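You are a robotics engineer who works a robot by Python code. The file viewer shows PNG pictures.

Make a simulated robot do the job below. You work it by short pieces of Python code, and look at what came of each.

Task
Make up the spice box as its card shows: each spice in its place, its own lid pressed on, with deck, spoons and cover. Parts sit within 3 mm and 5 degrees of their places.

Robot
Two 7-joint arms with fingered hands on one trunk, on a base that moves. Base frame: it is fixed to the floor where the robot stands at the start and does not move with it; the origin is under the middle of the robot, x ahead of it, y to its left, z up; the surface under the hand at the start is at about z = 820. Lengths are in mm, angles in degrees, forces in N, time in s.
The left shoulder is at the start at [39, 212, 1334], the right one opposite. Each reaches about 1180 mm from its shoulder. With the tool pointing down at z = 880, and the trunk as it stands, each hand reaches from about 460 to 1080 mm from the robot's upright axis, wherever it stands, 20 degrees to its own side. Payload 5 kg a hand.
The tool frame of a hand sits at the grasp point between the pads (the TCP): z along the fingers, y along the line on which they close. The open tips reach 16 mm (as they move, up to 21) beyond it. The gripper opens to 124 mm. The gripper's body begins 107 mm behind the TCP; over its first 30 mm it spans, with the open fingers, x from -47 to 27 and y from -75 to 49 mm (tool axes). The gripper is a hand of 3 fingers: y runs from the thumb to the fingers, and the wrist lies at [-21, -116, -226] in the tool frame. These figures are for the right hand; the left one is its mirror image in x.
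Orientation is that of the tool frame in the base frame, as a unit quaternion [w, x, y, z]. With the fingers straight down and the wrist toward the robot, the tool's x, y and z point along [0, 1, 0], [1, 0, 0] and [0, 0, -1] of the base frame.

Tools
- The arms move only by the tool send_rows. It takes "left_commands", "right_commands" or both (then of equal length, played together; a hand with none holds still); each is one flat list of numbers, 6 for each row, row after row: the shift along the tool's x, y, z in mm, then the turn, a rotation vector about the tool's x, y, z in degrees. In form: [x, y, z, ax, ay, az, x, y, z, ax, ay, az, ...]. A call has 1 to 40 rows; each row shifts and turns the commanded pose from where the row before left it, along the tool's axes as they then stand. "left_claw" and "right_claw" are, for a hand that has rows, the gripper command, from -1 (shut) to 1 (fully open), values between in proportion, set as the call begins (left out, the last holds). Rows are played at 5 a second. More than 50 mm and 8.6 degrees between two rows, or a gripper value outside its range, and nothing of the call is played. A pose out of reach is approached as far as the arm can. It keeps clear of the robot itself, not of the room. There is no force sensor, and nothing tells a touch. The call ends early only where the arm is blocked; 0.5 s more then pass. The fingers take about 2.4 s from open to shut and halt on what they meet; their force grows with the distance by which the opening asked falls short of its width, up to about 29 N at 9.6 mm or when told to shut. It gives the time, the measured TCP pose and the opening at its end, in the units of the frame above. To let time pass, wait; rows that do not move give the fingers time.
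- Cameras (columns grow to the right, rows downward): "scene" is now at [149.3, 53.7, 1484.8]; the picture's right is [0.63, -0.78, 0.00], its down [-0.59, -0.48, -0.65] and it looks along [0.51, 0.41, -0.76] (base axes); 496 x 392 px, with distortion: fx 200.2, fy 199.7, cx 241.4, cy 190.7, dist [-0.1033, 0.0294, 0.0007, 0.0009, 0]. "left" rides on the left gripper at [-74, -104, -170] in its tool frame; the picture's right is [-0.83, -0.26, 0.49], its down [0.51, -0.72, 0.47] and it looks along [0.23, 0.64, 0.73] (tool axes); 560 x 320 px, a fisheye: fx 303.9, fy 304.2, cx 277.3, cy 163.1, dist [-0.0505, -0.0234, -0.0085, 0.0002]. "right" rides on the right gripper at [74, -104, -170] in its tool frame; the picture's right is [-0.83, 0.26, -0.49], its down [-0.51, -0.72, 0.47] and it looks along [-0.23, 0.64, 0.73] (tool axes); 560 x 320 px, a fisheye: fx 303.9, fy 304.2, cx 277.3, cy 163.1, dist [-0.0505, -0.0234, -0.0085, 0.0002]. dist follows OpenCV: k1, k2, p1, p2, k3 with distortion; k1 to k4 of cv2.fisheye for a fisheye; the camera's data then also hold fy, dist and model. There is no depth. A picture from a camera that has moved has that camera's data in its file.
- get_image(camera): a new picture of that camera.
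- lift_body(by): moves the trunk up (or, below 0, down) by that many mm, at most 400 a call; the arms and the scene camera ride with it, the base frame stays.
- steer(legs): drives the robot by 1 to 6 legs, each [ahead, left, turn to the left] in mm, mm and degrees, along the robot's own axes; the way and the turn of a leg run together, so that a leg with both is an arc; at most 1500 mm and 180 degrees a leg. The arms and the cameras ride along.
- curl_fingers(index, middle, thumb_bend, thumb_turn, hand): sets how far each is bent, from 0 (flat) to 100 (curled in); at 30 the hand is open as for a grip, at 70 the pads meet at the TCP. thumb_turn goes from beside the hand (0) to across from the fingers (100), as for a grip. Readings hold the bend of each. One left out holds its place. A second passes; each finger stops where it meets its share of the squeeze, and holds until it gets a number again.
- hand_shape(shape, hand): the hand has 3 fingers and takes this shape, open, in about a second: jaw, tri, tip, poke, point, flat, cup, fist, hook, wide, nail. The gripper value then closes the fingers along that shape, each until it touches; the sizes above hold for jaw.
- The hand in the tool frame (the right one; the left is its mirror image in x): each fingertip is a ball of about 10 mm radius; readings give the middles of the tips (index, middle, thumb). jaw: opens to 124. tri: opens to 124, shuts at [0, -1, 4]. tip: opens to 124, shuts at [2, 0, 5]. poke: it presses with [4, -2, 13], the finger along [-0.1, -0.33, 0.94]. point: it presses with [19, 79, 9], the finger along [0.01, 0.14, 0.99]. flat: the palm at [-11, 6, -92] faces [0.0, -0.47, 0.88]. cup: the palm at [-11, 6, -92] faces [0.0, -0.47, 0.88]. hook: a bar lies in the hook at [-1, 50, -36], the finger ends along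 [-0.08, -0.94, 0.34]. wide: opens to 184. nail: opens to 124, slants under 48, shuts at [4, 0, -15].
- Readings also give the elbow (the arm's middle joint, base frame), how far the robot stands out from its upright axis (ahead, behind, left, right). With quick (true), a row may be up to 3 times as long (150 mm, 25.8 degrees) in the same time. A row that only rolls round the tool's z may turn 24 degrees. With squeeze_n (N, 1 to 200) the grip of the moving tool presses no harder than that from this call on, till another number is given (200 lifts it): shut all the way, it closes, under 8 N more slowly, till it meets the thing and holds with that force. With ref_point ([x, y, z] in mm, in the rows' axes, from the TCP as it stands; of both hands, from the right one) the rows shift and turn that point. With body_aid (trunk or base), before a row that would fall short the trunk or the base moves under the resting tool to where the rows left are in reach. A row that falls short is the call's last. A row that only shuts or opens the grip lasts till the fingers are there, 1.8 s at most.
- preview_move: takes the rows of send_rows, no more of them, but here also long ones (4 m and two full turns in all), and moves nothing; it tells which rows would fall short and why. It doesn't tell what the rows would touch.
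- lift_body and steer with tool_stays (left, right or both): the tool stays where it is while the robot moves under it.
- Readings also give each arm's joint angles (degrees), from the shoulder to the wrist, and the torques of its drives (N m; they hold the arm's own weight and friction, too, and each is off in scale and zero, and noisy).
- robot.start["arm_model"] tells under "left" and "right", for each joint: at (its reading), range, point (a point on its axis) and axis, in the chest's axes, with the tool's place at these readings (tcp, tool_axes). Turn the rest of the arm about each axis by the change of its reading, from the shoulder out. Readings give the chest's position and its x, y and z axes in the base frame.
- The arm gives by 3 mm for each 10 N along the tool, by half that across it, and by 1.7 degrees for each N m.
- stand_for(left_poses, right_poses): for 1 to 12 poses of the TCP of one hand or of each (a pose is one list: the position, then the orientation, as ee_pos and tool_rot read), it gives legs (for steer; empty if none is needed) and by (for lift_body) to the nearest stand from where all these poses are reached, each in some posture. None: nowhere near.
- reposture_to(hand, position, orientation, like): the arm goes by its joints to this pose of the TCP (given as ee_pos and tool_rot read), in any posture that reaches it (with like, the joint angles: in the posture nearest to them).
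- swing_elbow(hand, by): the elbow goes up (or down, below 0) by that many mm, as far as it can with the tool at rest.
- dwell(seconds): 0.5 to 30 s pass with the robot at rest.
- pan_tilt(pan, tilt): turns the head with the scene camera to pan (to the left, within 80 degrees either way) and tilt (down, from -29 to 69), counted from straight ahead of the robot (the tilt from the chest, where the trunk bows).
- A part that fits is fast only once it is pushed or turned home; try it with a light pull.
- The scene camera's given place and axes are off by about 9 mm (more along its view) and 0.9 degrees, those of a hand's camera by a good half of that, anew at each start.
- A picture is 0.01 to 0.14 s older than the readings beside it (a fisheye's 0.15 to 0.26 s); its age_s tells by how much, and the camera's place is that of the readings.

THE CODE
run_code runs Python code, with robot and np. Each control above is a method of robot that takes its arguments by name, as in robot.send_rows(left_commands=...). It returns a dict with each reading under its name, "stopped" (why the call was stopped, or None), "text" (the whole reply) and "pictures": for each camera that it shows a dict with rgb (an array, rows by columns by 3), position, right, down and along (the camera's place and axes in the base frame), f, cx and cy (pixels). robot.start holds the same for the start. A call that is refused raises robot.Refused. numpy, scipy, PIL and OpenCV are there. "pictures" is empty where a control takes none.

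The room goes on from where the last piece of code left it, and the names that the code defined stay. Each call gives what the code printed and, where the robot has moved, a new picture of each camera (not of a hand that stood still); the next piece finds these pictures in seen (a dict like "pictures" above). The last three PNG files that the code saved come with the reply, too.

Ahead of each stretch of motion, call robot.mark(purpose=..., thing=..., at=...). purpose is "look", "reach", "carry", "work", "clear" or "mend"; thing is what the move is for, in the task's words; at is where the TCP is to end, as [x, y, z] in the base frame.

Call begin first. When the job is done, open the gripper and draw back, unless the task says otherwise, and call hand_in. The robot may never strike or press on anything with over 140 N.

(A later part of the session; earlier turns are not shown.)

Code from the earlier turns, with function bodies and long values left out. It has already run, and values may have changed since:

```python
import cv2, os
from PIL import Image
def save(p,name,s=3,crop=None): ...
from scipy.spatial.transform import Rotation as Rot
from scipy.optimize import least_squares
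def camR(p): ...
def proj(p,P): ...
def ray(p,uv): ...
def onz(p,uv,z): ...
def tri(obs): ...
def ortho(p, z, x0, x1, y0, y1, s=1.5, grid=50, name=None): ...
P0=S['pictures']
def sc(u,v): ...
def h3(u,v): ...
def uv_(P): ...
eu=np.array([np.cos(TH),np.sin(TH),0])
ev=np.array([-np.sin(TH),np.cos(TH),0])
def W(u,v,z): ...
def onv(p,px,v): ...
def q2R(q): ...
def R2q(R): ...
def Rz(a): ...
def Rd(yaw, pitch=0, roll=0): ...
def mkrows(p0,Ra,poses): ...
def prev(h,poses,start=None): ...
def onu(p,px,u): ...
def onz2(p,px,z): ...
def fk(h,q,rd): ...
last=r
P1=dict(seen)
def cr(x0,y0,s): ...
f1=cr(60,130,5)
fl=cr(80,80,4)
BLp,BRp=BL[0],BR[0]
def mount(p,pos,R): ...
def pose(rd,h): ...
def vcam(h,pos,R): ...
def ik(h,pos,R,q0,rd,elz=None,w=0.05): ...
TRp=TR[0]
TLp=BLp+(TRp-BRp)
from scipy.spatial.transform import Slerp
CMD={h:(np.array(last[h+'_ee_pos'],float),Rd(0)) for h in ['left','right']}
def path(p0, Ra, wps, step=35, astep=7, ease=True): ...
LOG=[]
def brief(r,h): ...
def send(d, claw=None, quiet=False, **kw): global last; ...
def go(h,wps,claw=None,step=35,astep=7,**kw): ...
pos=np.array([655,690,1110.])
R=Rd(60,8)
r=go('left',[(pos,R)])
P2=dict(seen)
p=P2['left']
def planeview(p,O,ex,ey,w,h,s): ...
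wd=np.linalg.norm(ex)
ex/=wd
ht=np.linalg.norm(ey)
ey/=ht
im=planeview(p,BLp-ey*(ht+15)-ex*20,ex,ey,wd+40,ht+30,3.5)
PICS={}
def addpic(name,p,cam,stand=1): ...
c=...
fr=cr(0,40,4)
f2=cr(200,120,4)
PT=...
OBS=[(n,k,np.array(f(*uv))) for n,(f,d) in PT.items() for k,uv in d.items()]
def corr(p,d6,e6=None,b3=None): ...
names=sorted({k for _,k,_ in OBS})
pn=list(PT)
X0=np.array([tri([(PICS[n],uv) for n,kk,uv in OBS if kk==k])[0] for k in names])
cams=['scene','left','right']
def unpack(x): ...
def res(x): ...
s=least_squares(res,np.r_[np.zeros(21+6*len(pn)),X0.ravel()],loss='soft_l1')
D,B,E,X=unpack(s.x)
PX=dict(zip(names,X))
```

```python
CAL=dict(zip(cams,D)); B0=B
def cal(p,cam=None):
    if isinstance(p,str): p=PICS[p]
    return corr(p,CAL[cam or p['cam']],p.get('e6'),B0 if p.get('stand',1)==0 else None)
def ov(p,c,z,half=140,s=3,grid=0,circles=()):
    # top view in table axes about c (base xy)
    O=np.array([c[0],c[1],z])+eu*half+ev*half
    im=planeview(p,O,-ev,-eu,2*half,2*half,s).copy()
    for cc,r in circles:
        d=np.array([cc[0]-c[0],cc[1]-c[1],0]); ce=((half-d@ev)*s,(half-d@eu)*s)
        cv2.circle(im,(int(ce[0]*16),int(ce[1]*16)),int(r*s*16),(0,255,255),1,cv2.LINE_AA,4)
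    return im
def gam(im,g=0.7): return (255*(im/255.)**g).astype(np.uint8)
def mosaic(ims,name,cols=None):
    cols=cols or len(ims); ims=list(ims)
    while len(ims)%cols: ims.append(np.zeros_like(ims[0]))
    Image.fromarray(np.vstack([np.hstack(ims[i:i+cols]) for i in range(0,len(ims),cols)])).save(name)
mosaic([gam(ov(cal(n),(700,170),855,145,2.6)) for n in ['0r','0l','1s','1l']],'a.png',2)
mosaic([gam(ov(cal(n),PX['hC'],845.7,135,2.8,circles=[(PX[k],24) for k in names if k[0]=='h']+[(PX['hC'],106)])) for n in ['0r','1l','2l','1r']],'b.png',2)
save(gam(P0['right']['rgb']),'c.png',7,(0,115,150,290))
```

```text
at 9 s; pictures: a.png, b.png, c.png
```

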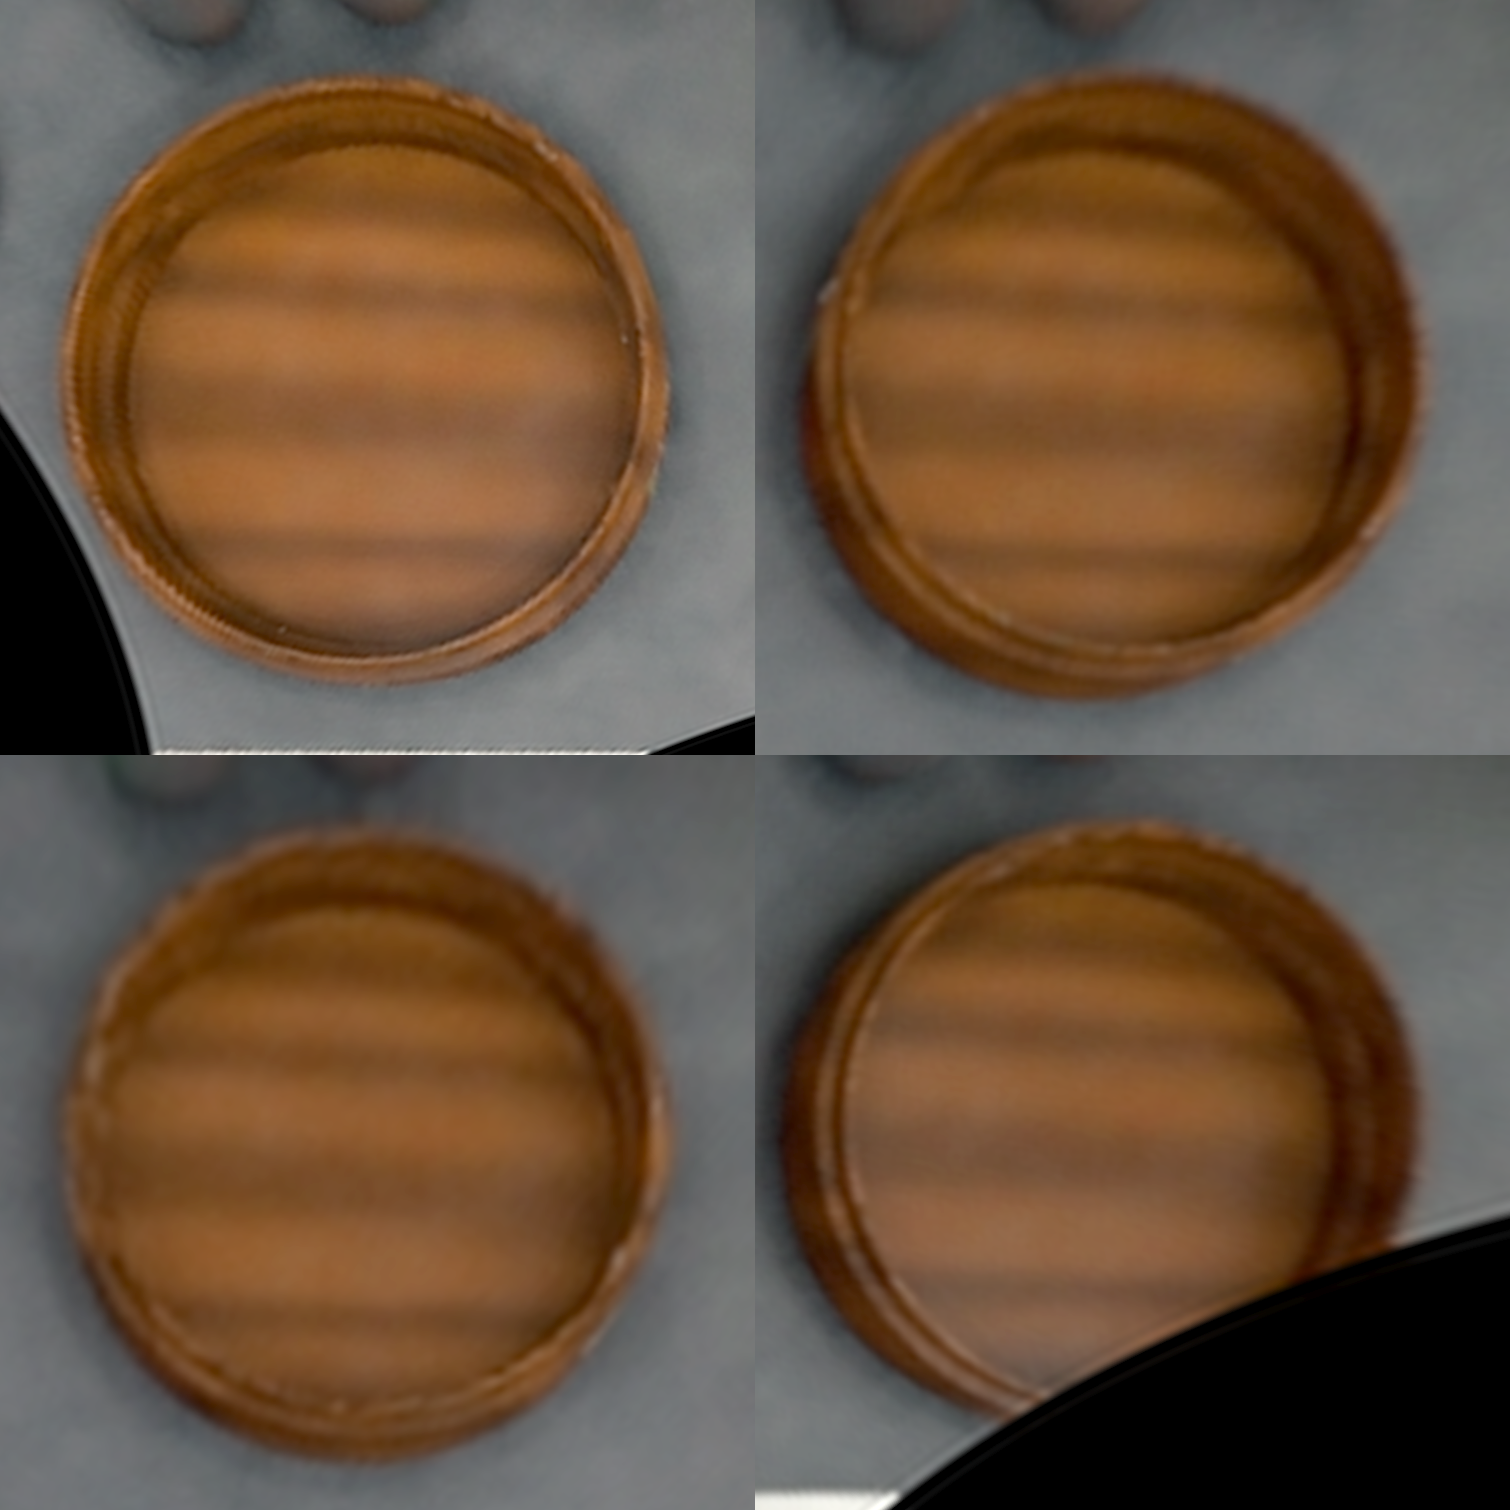

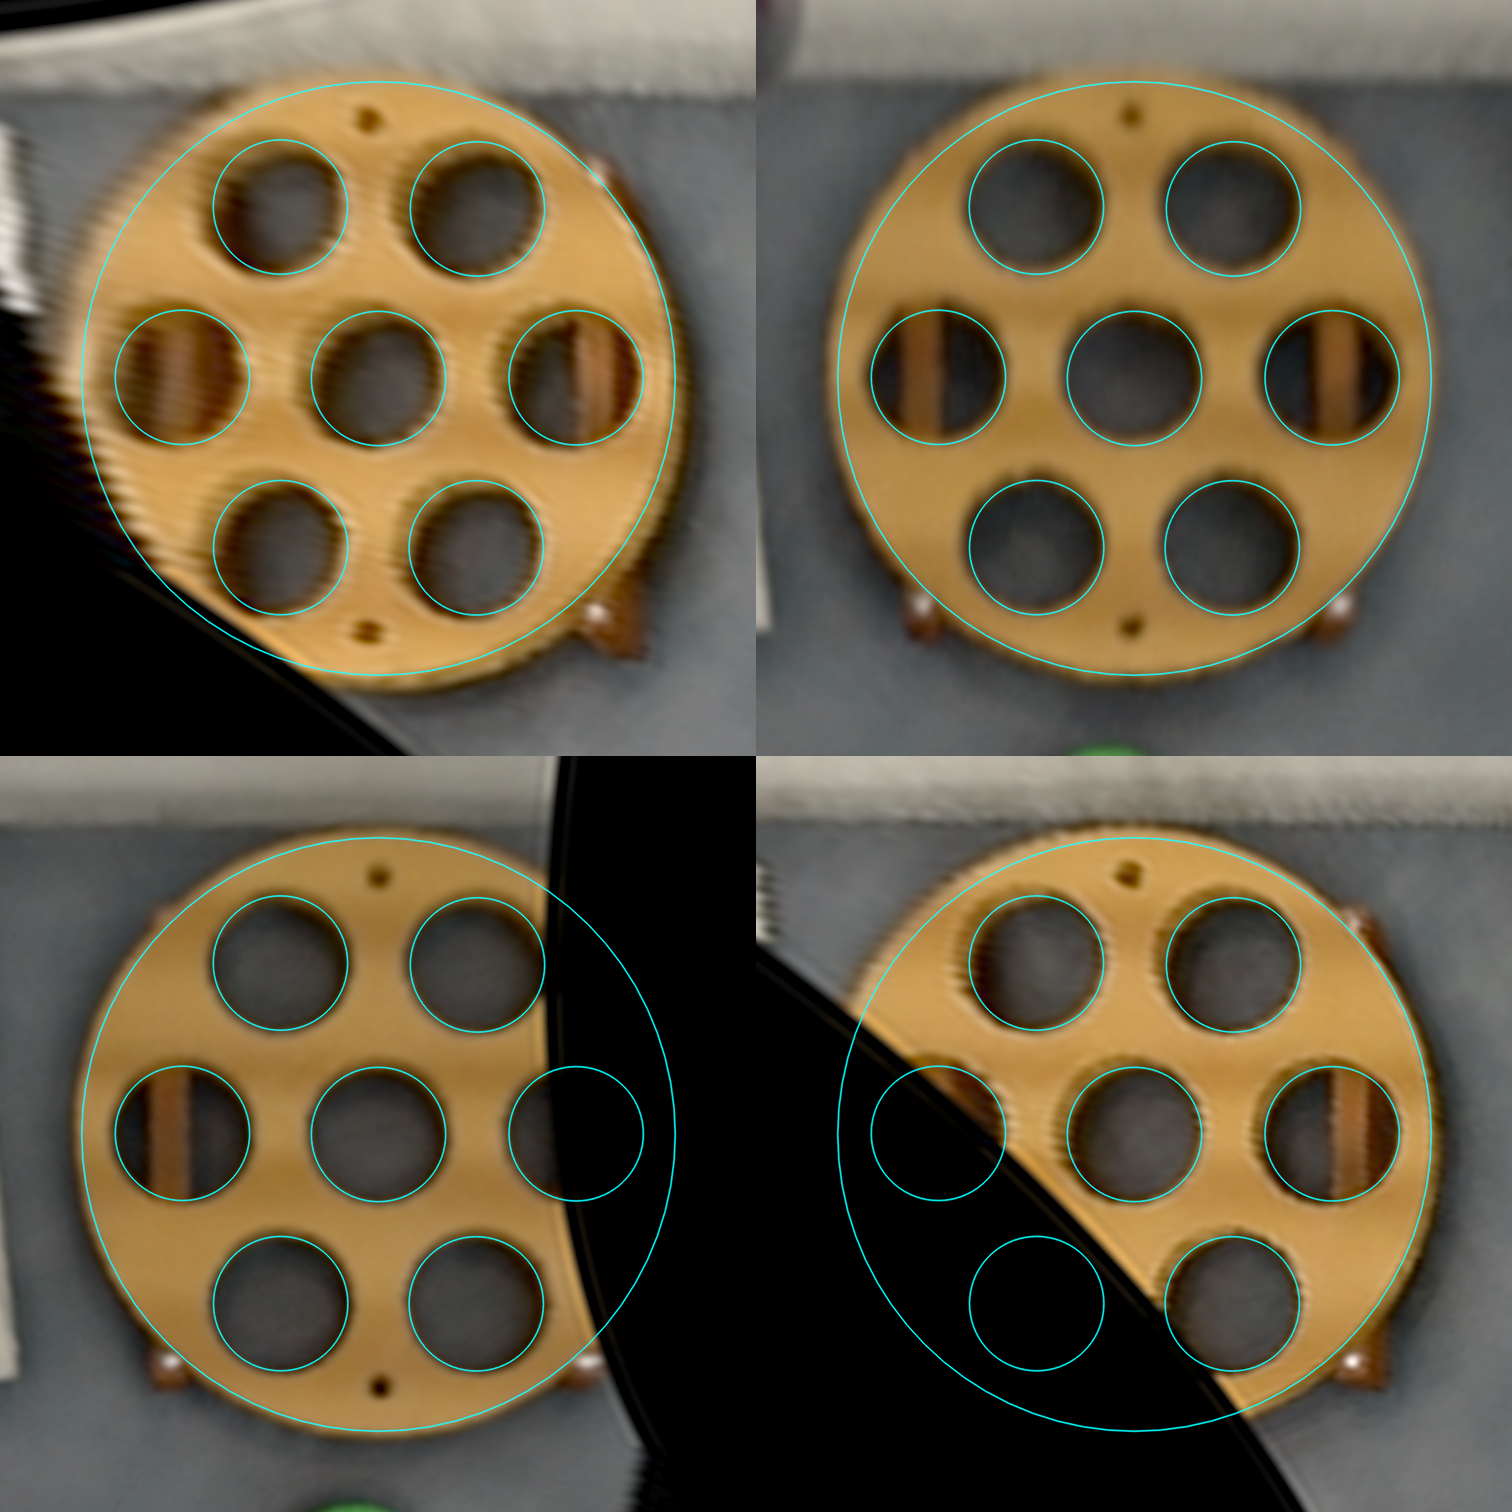

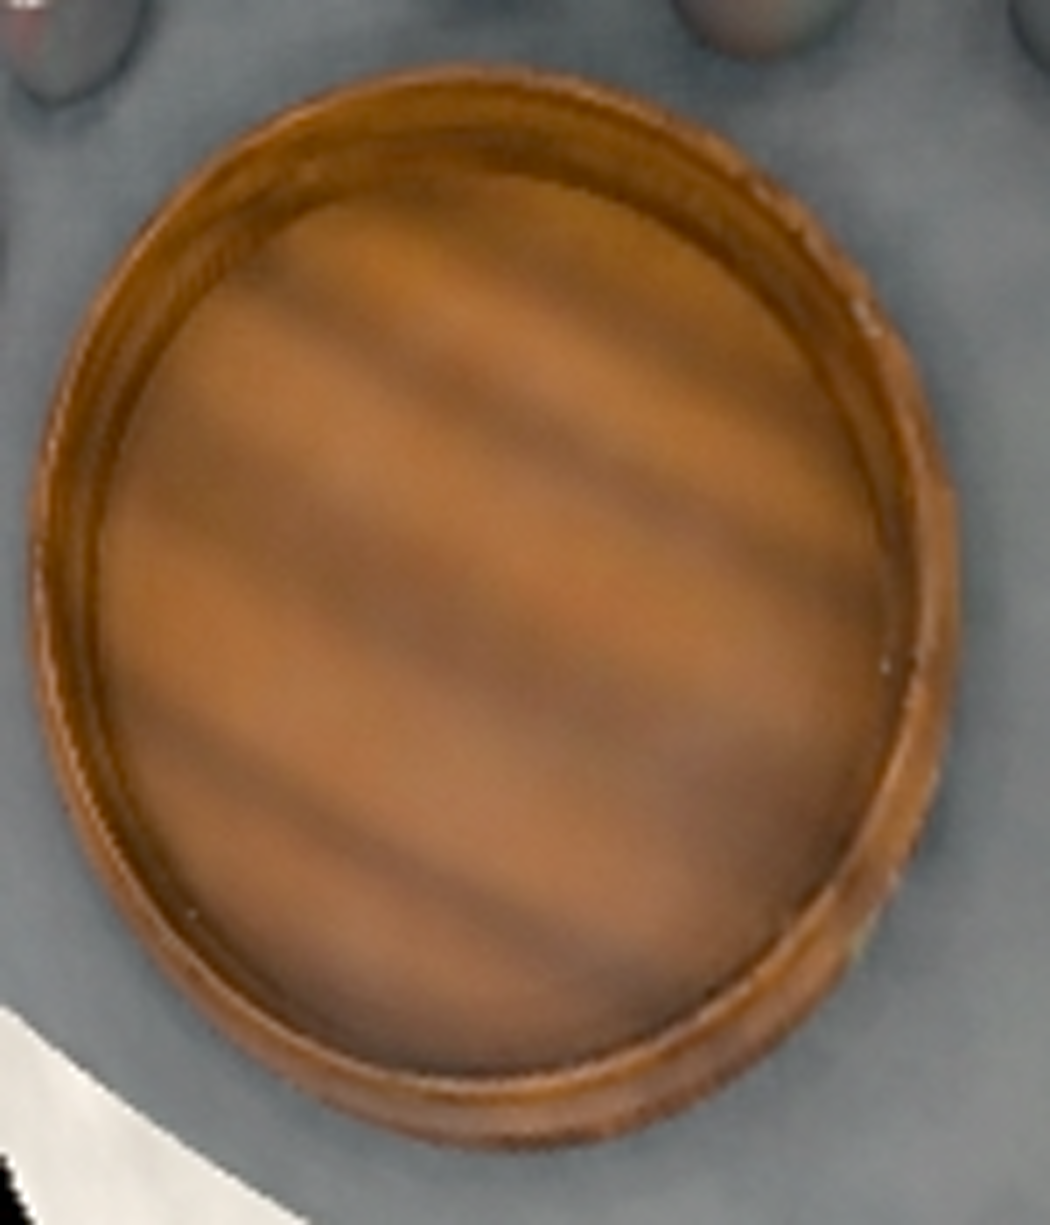

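```python
ims=[]
for k,ns in [('Lcar',['1l','2l']),('Lchi',['1l','0l']),('Ltur',['1r','0r']),('Lmus',['1r','0r']),('Lcor',['2l','0l']),('Lcum',['0l','1s']),('Lsal',['2l','1s'])]:
    for n in ns:
        im=gam(ov(cal(n),PX[k],837.8,40,4.5,circles=[(PX[k],26)])); cv2.putText(im,k+n,(5,20),0,.7,(255,255,0),2); ims.append(im)
mosaic(ims,'a.png',4)
mosaic([cv2.resize(gam(P1['left']['rgb'][235:305,385:455]),None,fx=10,fy=10,interpolation=cv2.INTER_CUBIC),cv2.resize(gam(P0['left']['rgb'][205:275,275:345]),None,fx=10,fy=10,interpolation=cv2.INTER_CUBIC)],'b.png')
save(gam(P0['right']['rgb']),'c.png',7,(40,5,200,135))
```

```text
at 9 s; pictures: a.png, b.png, c.png
```

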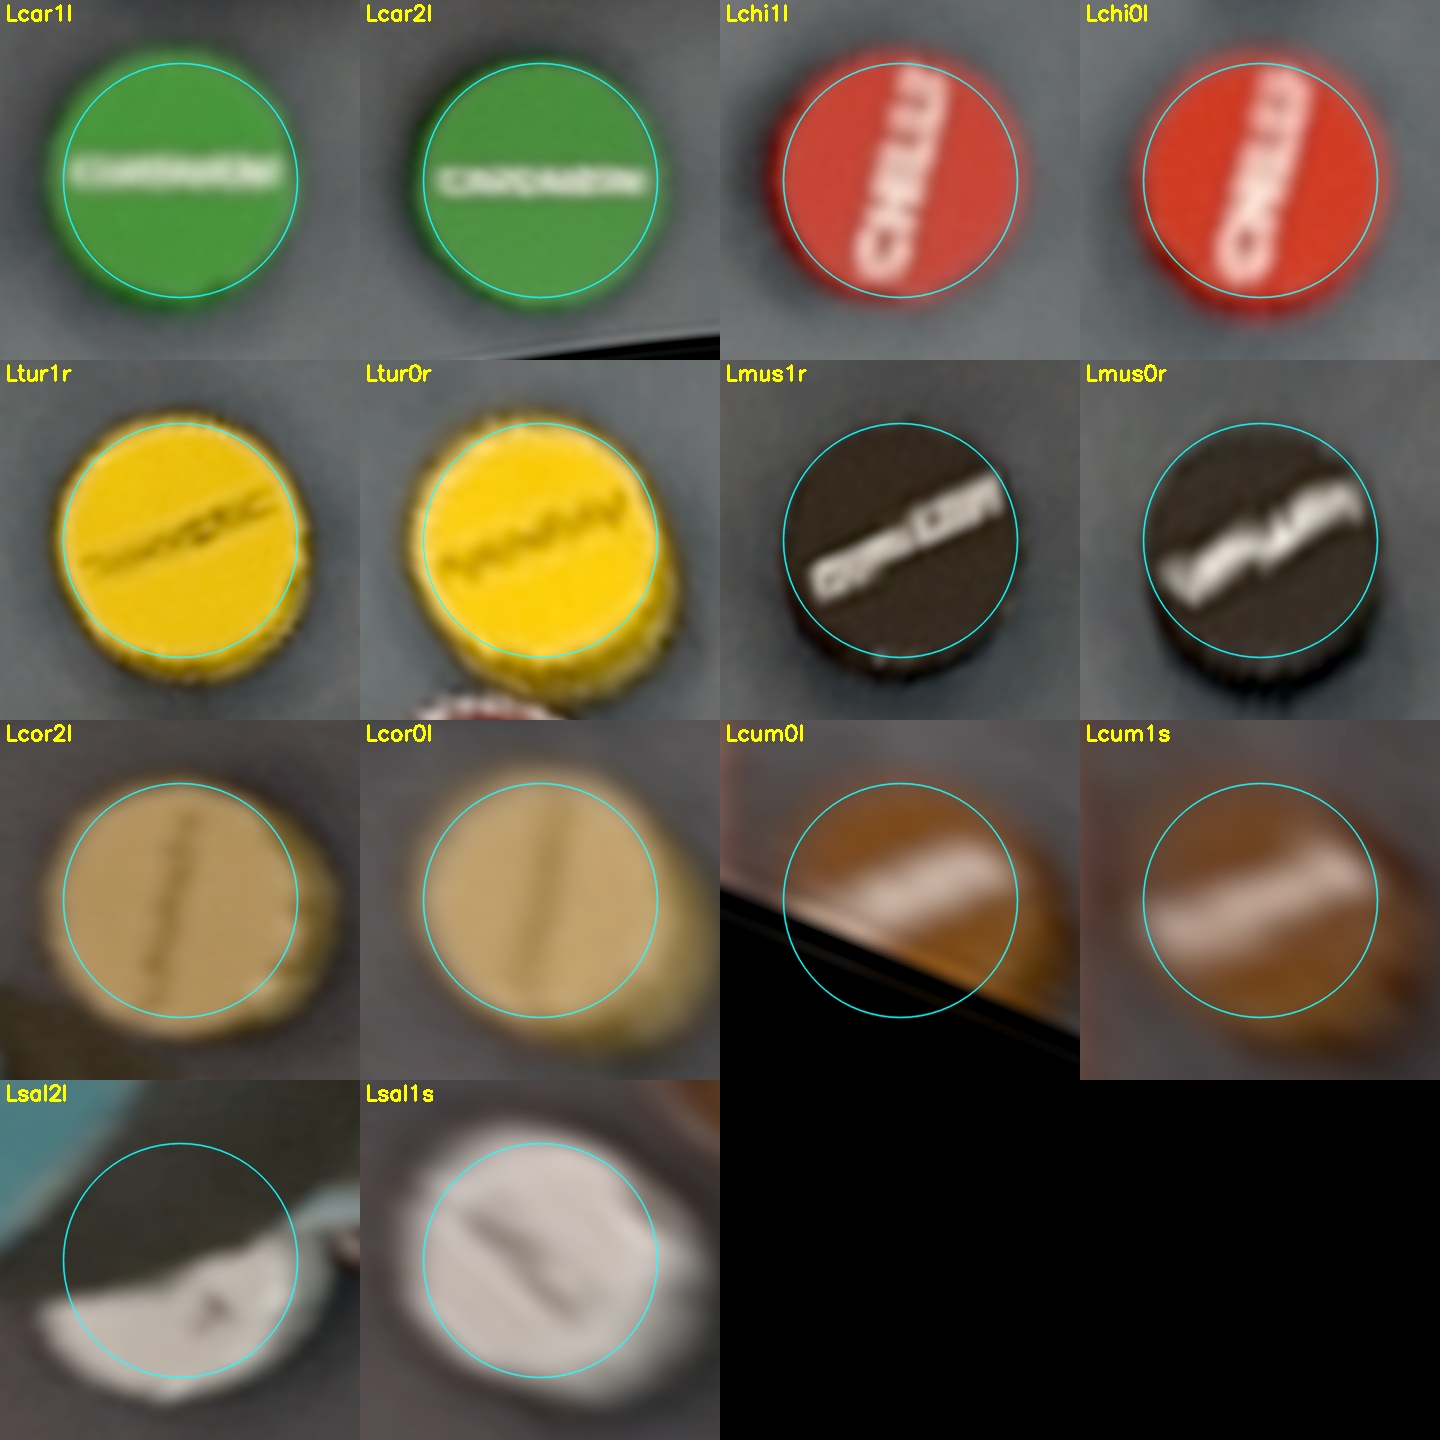

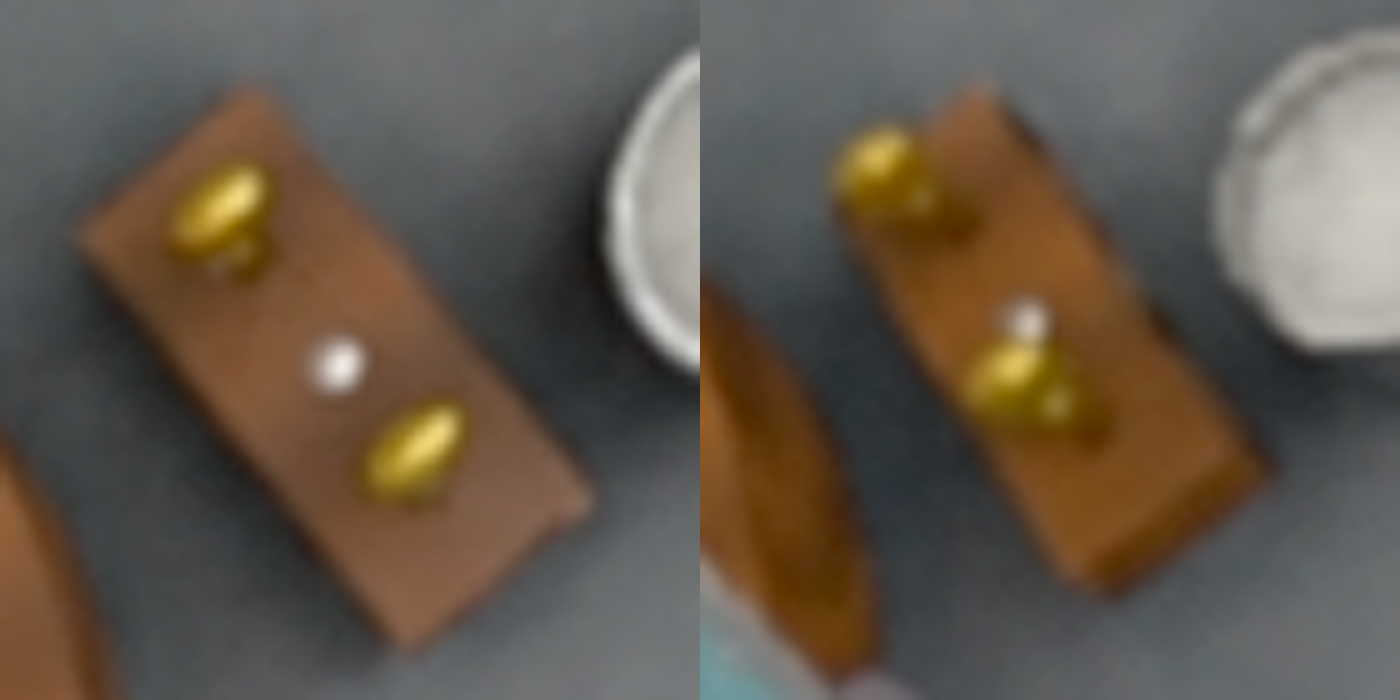

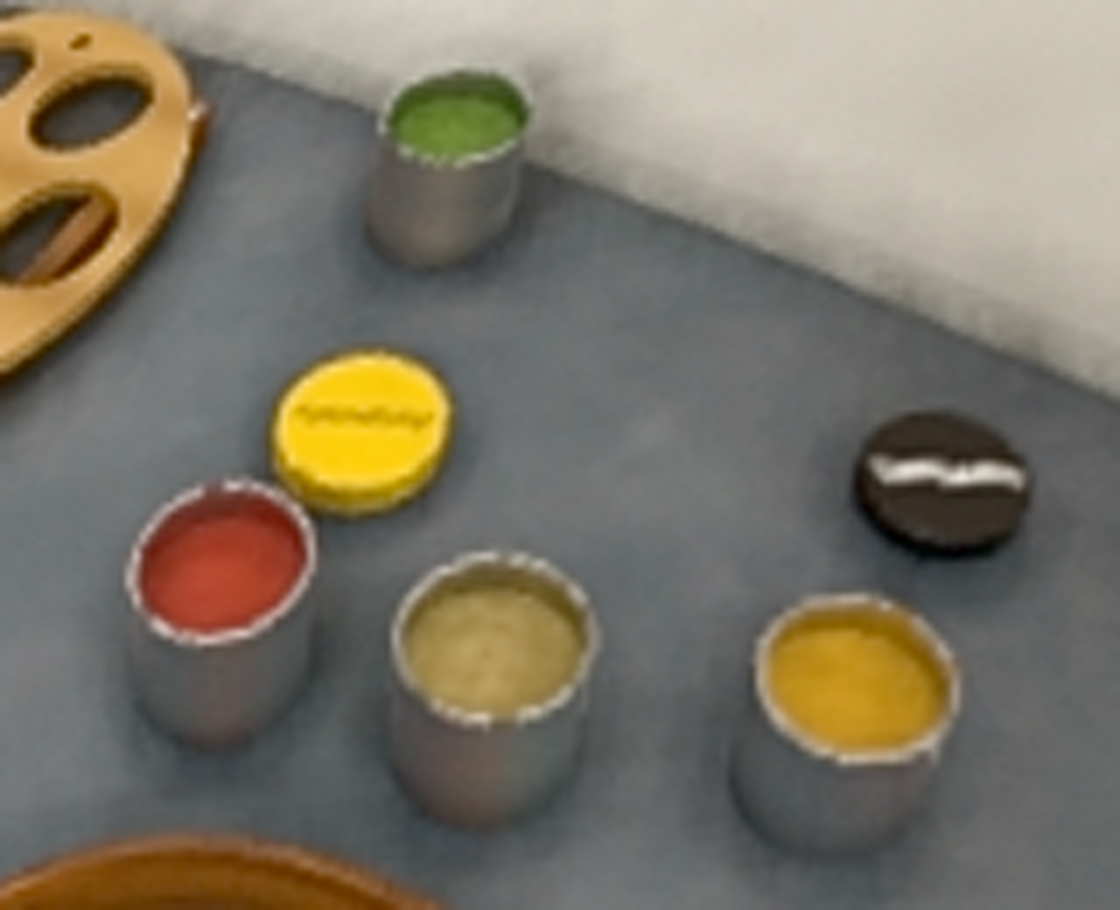

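```python
T0=11.7
# wall corner (vertical line) from several views
def vline(obs):
    A=[];b=[]
    for p,uv in obs:
        d=ray(p,uv)[0]; n=np.array([-d[1],d[0]]); n/=np.linalg.norm(n); A.append(n); b.append(n@p['position'][:2])
    x=np.linalg.lstsq(np.array(A),np.array(b),rcond=None)[0]; return x,np.array(A)@x-b
x,e=vline([(cal('0s'),h3(490,15)),(cal('0s'),h3(525,190)),(cal('1s'),(91,5)),(cal('1s'),(122,110)),(cal('2l'),(205,3)),(cal('2l'),(243,50))]); print(uv_(x),e)
print('spoons',tri([(cal('1l'),(385+21.8,235+20.3)),(cal('0l'),(275+17.8,205+16.8)),(cal('1s'),f1(710,613))]),tri([(cal('1l'),(385+41.0,235+44.6)),(cal('0l'),(275+31.2,205+37.8)),(cal('1s'),f1(681,667))]))
print('knob',tri([(cal('0s'),sc(519,487)),(cal('1s'),f1(515,535))]))
BOX=np.array([703.,172.])
for nm,pos,yaw in [('deck',(908,527,850),-19.6),('box',(703,172,855),-19.6),('boxup',(703,172,930),-19.6),('NR',(650,125,885),T0),('NRup',(650,125,950),T0),('R',(717,103,885),T0),('Lmus',(1032,159,843),0),('Ctur',(924,129,880),0),('Lcum',(601,1014,843),40),('Lsal',(499,929,843),50),('Ccum',(549,854,880),40),('Csal',(585,446,880),0),('Lchi',(660,366,843),0),('Ccar',(1026,360,880),-50)]:
    o=prev('left',[(np.array([750,520,1000.]),Rd(10)),(np.array(pos,float),Rd(yaw))])
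    q,a,e=ik('left',np.array(pos,float),Rd(yaw),np.array([30,50,30,110,30,-80,20.]),last)
    print(nm,o['text'].split('\n')[0],q,uv_(a[3]),a[3,2].round(),e.round(1))
pos=np.array([570,-200,1020.]);R=Rd(40,5)
print(proj(vcam('right',pos,R),np.array([[703,172,850],[924,129,870],[745,375,870]])))
print(prev('right',[(np.array([680,30,1070.]),Rd(18,2)),(pos,R)])['text'])
```

```text
[1130.9  945.7] [ 3.1 -0.7  5.6 -9.7  1.9 -0.2]
spoons (array([631.1, 520.7, 872.3]), [array([0. , 0.5]), array([0.3, 0.3]), array([ 0.2, -0.3])]) (array([582.8, 511. , 874. ]), [array([-0. ,  0.2]), array([0.1, 0.2]), array([ 0.1, -0.1])])
knob (array([602.8, 684.3, 895.2]), [array([-0., -0.]), array([0., 0.])])
deck every row is in reach [ 38.8  29.2  -3.6  88.2  40.8 -73.6 -16.9] [489.1 497.3] 961.0 0.0
box every row is in reach [ 25.1  16.1 -28.9 123.    9.8 -86.   16.7] [376.5 402.6] 880.0 0.0
boxup every row is in reach [ 31.5  16.2 -29.  127.9  13.3 -95.8  19.2] [425.1 393.7] 894.0 0.0
NR every row is in reach [  22.6    4.9  -38.2  127.3  -20.9 -103.7   41.6] [335.3 311.8] 861.0 0.0
NRup every row is in reach [  58.7   26.   -67.5  131.2   14.  -115.    82.9] [592.8 423.1] 1015.0 0.3
R every row is in reach [  29.1    1.8  -36.6  118.2  -18.6 -101.5   41.5] [383.1 276.7] 874.0 0.0
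Lmus every row is in reach [ 54.5  -2.1 -19.9  69.5  -1.8 -71.3  20.5] [561.9 214.8] 980.0 0.0
Ctur every row is in reach [ 45.9   0.6 -25.9  91.4  -2.8 -84.4  26.1] [509.  245.8] 933.0 0.0
Lcum every row is in reach [  7.7  40.4  42.4  84.9  33.8 -67.7   4.2] [294.7 636.8] 985.0 0.0
Lsal every row is in reach [ -2.9  27.2  50.7 106.7  24.9 -75.4  15. ] [191.  571.7] 937.0 0.0
Ccum every row is in reach [ -2.2  28.9  45.1 114.1  27.8 -79.8  14.6] [202.2 579.9] 941.0 0.0
Csal every row is in reach [ -3.4  34.    4.5 140.3  22.  -80.3  23.3] [210.2 594.4] 950.0 0.0
Lchi every row is in reach [ 10.2  27.1 -10.8 131.   11.5 -82.7  25.4] [285.5 519.9] 904.0 0.0
Ccar every row is in reach [ 60.   13.3  -7.8  62.9  43.  -80.4 -47.6] [615.1 341.9] 1021.0 0.1
[[181.8  56.3]
 [281.3  64.6]
 [174.6  -2.3]]
every row is in reach
right fingertips at the last pose, as now bent (base frame): [[619.0, -147.0, 1023.0], [635.0, -166.0, 1022.0], [515.0, -246.0, 1013.0]]
at 9 s; pictures: scene
```

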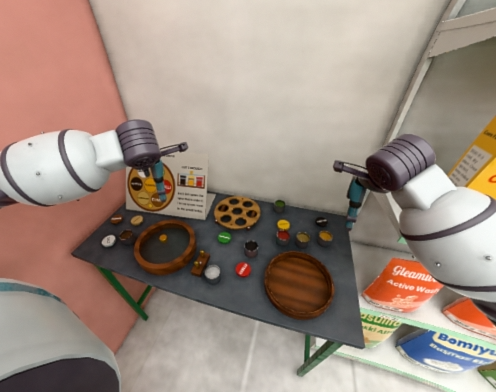

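```python
YD=T0-30-1.3
RD=Rd(YD)
pre=np.r_[PX['hC'][:2],925.]+RD@np.array([-1.7,4,0])
robot.mark(purpose="reach",thing="deck",at=pre.tolist())
pl=path(*CMD['left'],[(np.array([770,590,1040.]),Rd(22,3)),(pre,RD)],35,7)
pr=path(*CMD['right'],[(np.array([690,30,1070.]),Rd(17,2)),(np.array([570,-200,1000.]),Rd(45,10))],35,7)
print(len(pl),len(pr))
r=send({'left':pl,'right':pr},claw={'left':0.8})
```

```text
12 13
left t 12.7 stop None pos [911.6 524.3 925.7] err [-0.2  0.5  0.7] rot [0.1 0.1 0.1] w 111.3 elbow uvz [ 655.  527. 1491.]
   q [-43.9, 141.4, 12.5, 92.7, 58.8, 0.0, 66.6] tips [[-9.0, 66.1, 5.7], [16.4, 64.8, 5.4], [-0.8, -67.0, 3.8]] bend [34.0, 34.0, 35.0, 98.0] base [146.1, 143.7, -0.1] chest [166.7, 143.2, 1339.2]
right t 12.7 stop None pos [ 568.2 -198.2 1000.8] err [-1.8  1.8  0.8] rot [ 0.  -0.1  0.2] w 123.7 elbow uvz [ 126. -546. 1524.]
   q [11.1, 116.2, -34.3, 136.7, 62.6, 3.1, 16.5] tips [[8.8, 71.2, 4.4], [-16.6, 71.9, 5.2], [0.0, -71.7, 2.3]] bend [30.0, 30.0, 30.0, 97.0] base [146.1, 143.7, -0.1] chest [166.7, 143.2, 1339.2]
at 13 s; pictures: scene, right, left
```

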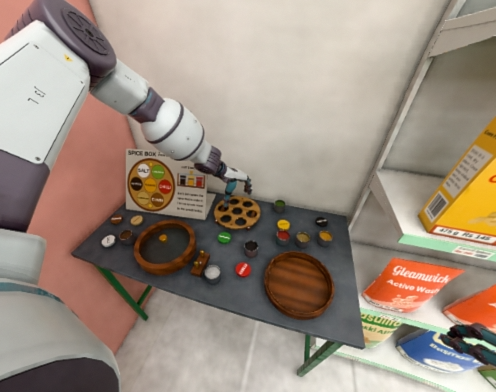

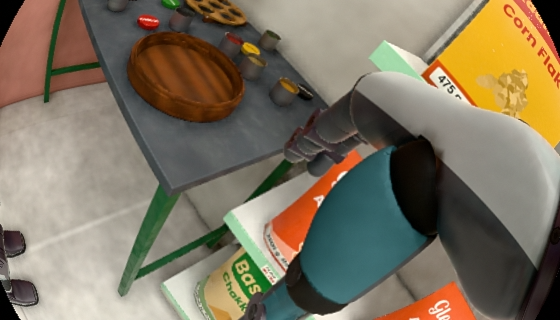

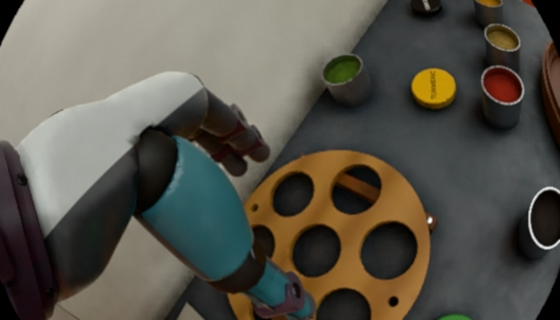

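```python
from scipy.ndimage import map_coordinates, gaussian_filter
def keep(name,cam,p=None,rd=None):
    q=addpic(name,p or seen[cam],cam); q['rd']=rd or last; return q
keep('3l','left'); keep('3r','right'); keep('3s','scene')
SP=['tur','cor','chi','car','mus','sal','cum']
M={}  # model parameters
for s_ in SP:
    M['L'+s_+'x'],M['L'+s_+'y']=PX['L'+s_][:2]; M['C'+s_+'x'],M['C'+s_+'y']=PX['C'+s_][:2]
M.update(Lr=27.5,Lrb=27.5,Lz=837.8,Tz=820.,Cr=23.8,Cz=869.2,Crb=24.,Dx=PX['hC'][0],Dy=PX['hC'][1],Da=11.7,Dz=846.5,Dt=6.,Dp=70.,Dh=25.,Dr=109.,Ds=91.)
for c in cams:
    for i in range(6): M[c+str(i)]=CAL[c][i]
    M[c+'b']=0.
for i in range(3): M['B'+str(i)]=B0[i]
HANG={'hFL':30,'hL':90,'hNL':150,'hNR':-150,'hR':-90,'hFR':-30}
def hole(m,k,D='D'):
    c=np.array([m[D+'x'],m[D+'y']])
    if k=='hC': return c
    if k in('sF','sN'): a=np.radians(m[D+'a']+(0 if k=='sF' else 180)); return c+m['Ds']*np.array([np.cos(a),np.sin(a)])
    a=np.radians(m[D+'a']+HANG[k]); return c+m['Dp']*np.array([np.cos(a),np.sin(a)])
def circ(m,key):
    # -> centre xy, radius, z ; key=(kind,name)
    kd,k=key
    if kd=='Lt': return np.array([m['L'+k+'x'],m['L'+k+'y']]),m['Lr'],m['Lz']
    if kd=='Lb': return np.array([m['L'+k+'x'],m['L'+k+'y']]),m['Lrb'],m['Tz']
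    if kd=='Cr': return np.array([m['C'+k+'x'],m['C'+k+'y']]),m['Cr'],m['Cz']
    if kd[1:]=='ht': return hole(m,k,kd[0]),m['Dh'],m[kd[0]+'z']
    if kd[1:]=='hb': return hole(m,k,kd[0]),m['Dh'],m[kd[0]+'z']-m['Dt']
    if kd[1:]=='ot': return hole(m,'hC',kd[0]),m['Dr'],m[kd[0]+'z']
    if kd[1:]=='ob': return hole(m,'hC',kd[0]),m['Dr'],m[kd[0]+'z']-m['Dt']
    if kd=='gen': return np.array([m[k[0]+'x'],m[k[0]+'y']]),m[k[1]],m[k[2]]
def cpts(c,r,z,th): return np.stack([c[0]+r*np.cos(th),c[1]+r*np.sin(th),np.full_like(th,z)],-1)
def camof(m,n):
    p=PICS[n] if isinstance(n,str) else n; c=p['cam']
    e=np.array([m.get(p.get('name','')+'e'+str(i),0.) for i in range(6)])
    return corr(p,np.array([m[c+str(i)] for i in range(6)]),e,np.array([m['B0'],m['B1'],m['B2']]) if p['stand']==0 else None)
HM={'left':[(0,0),(60,0),(0,100),(0,140),(160,68),(200,68),(240,100),(275,145),(272,168),(250,182),(243,205),(272,255),(305,278),(322,305),(322,320),(0,320)]}
HM['right']=[(559-x,y) for x,y in HM['left']]
def mask(p):
    h,w=p['rgb'].shape[:2]; m=np.ones((h,w),np.uint8)
    if p['cam']!='scene':
        cv2.fillPoly(m,[np.array(p.get('poly',HM[p['cam']]),np.int32)],0)
        yy,xx=np.mgrid[:h,:w]; m[np.hypot(xx-p['cx'],yy-p['cy'])>272]=0
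    for pl in p.get('occ',[]): cv2.fillPoly(m,[np.array(pl,np.int32)],0)
    m[:3]=0;m[-3:]=0;m[:,:3]=0;m[:,-3:]=0
    return m
def measure(q,uv,nn,ridge=False,rng=2.5,thr=6):
    t=np.arange(-rng-1,rng+1.01,0.25); tg=np.stack([-nn[:,1],nn[:,0]],-1)
    img=q['rgb'].astype(np.float32); pr=0
    for o in (-0.8,0,0.8):
        P=uv[:,None,:]+t[None,:,None]*nn[:,None,:]+o*tg[:,None,:]
        pr=pr+np.stack([map_coordinates(img[...,c],[P[...,1],P[...,0]],order=3,mode='nearest') for c in range(3)],-1)/3
    if ridge:
        g=pr.min(-1); sc_=g[:,4:-4]-0.5*(g[:,:-8]+g[:,8:]); pol=np.zeros_like(sc_)
    else:
        d=pr[:,6:-2]-pr[:,2:-6]; sc_=np.linalg.norm(d,axis=-1); pol=np.sign(d@np.array([.3,.6,.1]))
    tt=t[4:-4]; i=np.argmax(sc_,1); ok=(i>0)&(i<len(tt)-1); i=np.clip(i,1,len(tt)-2); a=np.arange(len(i))
    y0,y1,y2=sc_[a,i-1],sc_[a,i],sc_[a,i+1]; den=y0-2*y1+y2; den[den==0]=-1e-9
    off=tt[i]+0.25*np.clip(0.5*(y0-y2)/den,-1,1)
    return uv+off[:,None]*nn, ok&(y1>thr), pol[a,i], y1
def occl(m,q,P,skip,cyls):
    ok=np.ones(len(P),bool); o=q['position']
    for k,(c,r,zt) in cyls.items():
        if k==skip: continue
        for f in np.linspace(0,1,6):
            z=P[:,2]+f*(zt-P[:,2]); t=(z-P[:,2])/(o[2]-P[:,2]); Q=P+(o-P)*t[:,None]
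            ok&=~((zt>P[:,2]+1)&(np.hypot(Q[:,0]-c[0],Q[:,1]-c[1])<r+3))
    return ok
def edges(m,n,keys,rng=2.5):
    q=camof(m,n); mk=mask(q); out=[]
    cyls={k:(circ(m,(kd,k))[0],25,m['Cz']) for kd,k in keys if kd=='Cr'}
    for key in keys:
        c,r,z=circ(m,key); kd=key[0]
        npx=np.linalg.norm(np.diff(proj(q,cpts(c,r,z,np.linspace(0,2*np.pi,25))),axis=0),axis=1).sum()
        if npx>3000 or npx<10: npx=400
        th=np.linspace(0,2*np.pi,int(np.clip(npx/2.5,12,160)),endpoint=False)
        P=cpts(c,r,z,th); v=q['position']-P; face=(v[:,0]*np.cos(th)+v[:,1]*np.sin(th))/np.linalg.norm(v,axis=1)
        sel=np.ones(len(th),bool); side=key[1][3] if kd=='gen' else None
        if kd=='Lt' or kd[1:] in('ot','hb') or side=='far': sel=face<-0.02
        if kd=='Lb' or kd[1:] in('ob','ht') or side=='near': sel=face>0.02
        uv=proj(q,P); tg=proj(q,cpts(c,r,z,th+.01))-uv; nn=np.stack([tg[:,1],-tg[:,0]],-1); nn/=np.linalg.norm(nn,axis=1,keepdims=True)+1e-9
        nn*=np.sign(((proj(q,cpts(c,r+1,z,th))-uv)*nn).sum(1))[:,None]
        ii=np.round(uv).astype(int); ins=(ii[:,0]>=0)&(ii[:,1]>=0)&(ii[:,0]<mk.shape[1])&(ii[:,1]<mk.shape[0])
        sel&=ins; sel[sel]&=mk[ii[sel,1],ii[sel,0]]>0
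        sel&=occl(m,q,P,key[1] if kd=='Cr' else None,cyls)
        if sel.sum()<3: continue
        e,ok,pol,st=measure(q,uv[sel],nn[sel],ridge=kd=='Cr',rng=rng,thr=8)
        if ok.sum()>=3: out.append((key,th[sel][ok],e[ok],nn[sel][ok],pol[ok]))
    return out
def eres(m,n,E):
    q=camof(m,n); P=np.concatenate([cpts(*circ(m,k),th) for k,th,*_ in E]); e=np.concatenate([x[2] for x in E]); nn=np.concatenate([x[3] for x in E]); pol=np.concatenate([x[4] for x in E])
    return ((proj(q,P)-e)*nn).sum(1)+pol*m[q['cam']+'b']
def draw(m,n,keys,name,s=3,crop=None,E=None,g=0.75):
    q=camof(m,n); im=gam(q['rgb'],g); x0,y0=(crop[:2] if crop else (0,0))
    if crop: im=im[crop[1]:crop[3],crop[0]:crop[2]]
    im=cv2.resize(im,None,fx=s,fy=s,interpolation=cv2.INTER_CUBIC)
    T=lambda uv:((uv-[x0,y0]+.5)*s-.5)
    for key in keys:
        c,r,z=key if len(key)==3 else circ(m,key)
        for u in T(proj(q,cpts(c,r,z,np.linspace(0,2*np.pi,int(20+r*1.5),endpoint=False)))):
            if np.abs(u).max()<5000: cv2.circle(im,(int(u[0]*16),int(u[1]*16)),16,(0,255,255),-1,cv2.LINE_AA,4)
    for x in E or []:
        for u in T(x[2]): cv2.circle(im,(int(u[0]*16),int(u[1]*16)),16,(255,0,255),-1,cv2.LINE_AA,4)
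    if name: Image.fromarray(im).save(name)
    return im
HK=['hC']+list(HANG)
def deckkeys(D='D'): return [(D+'ht',k) for k in HK]+[(D+'hb',k) for k in HK if k not in('hL','hR') or D!='D']+[(D+'ot',''),(D+'ob','')]
ALL=[(kd,s_) for s_ in SP for kd in('Lt','Lb','Cr')]+deckkeys()
draw(M,'3l',ALL,'a.png',4,(180,0,560,320),edges(M,'3l',ALL,4))
draw(M,'3r',ALL,'b.png',5,(80,0,360,200))
```

```text
at 13 s; pictures: a.png, b.png
```

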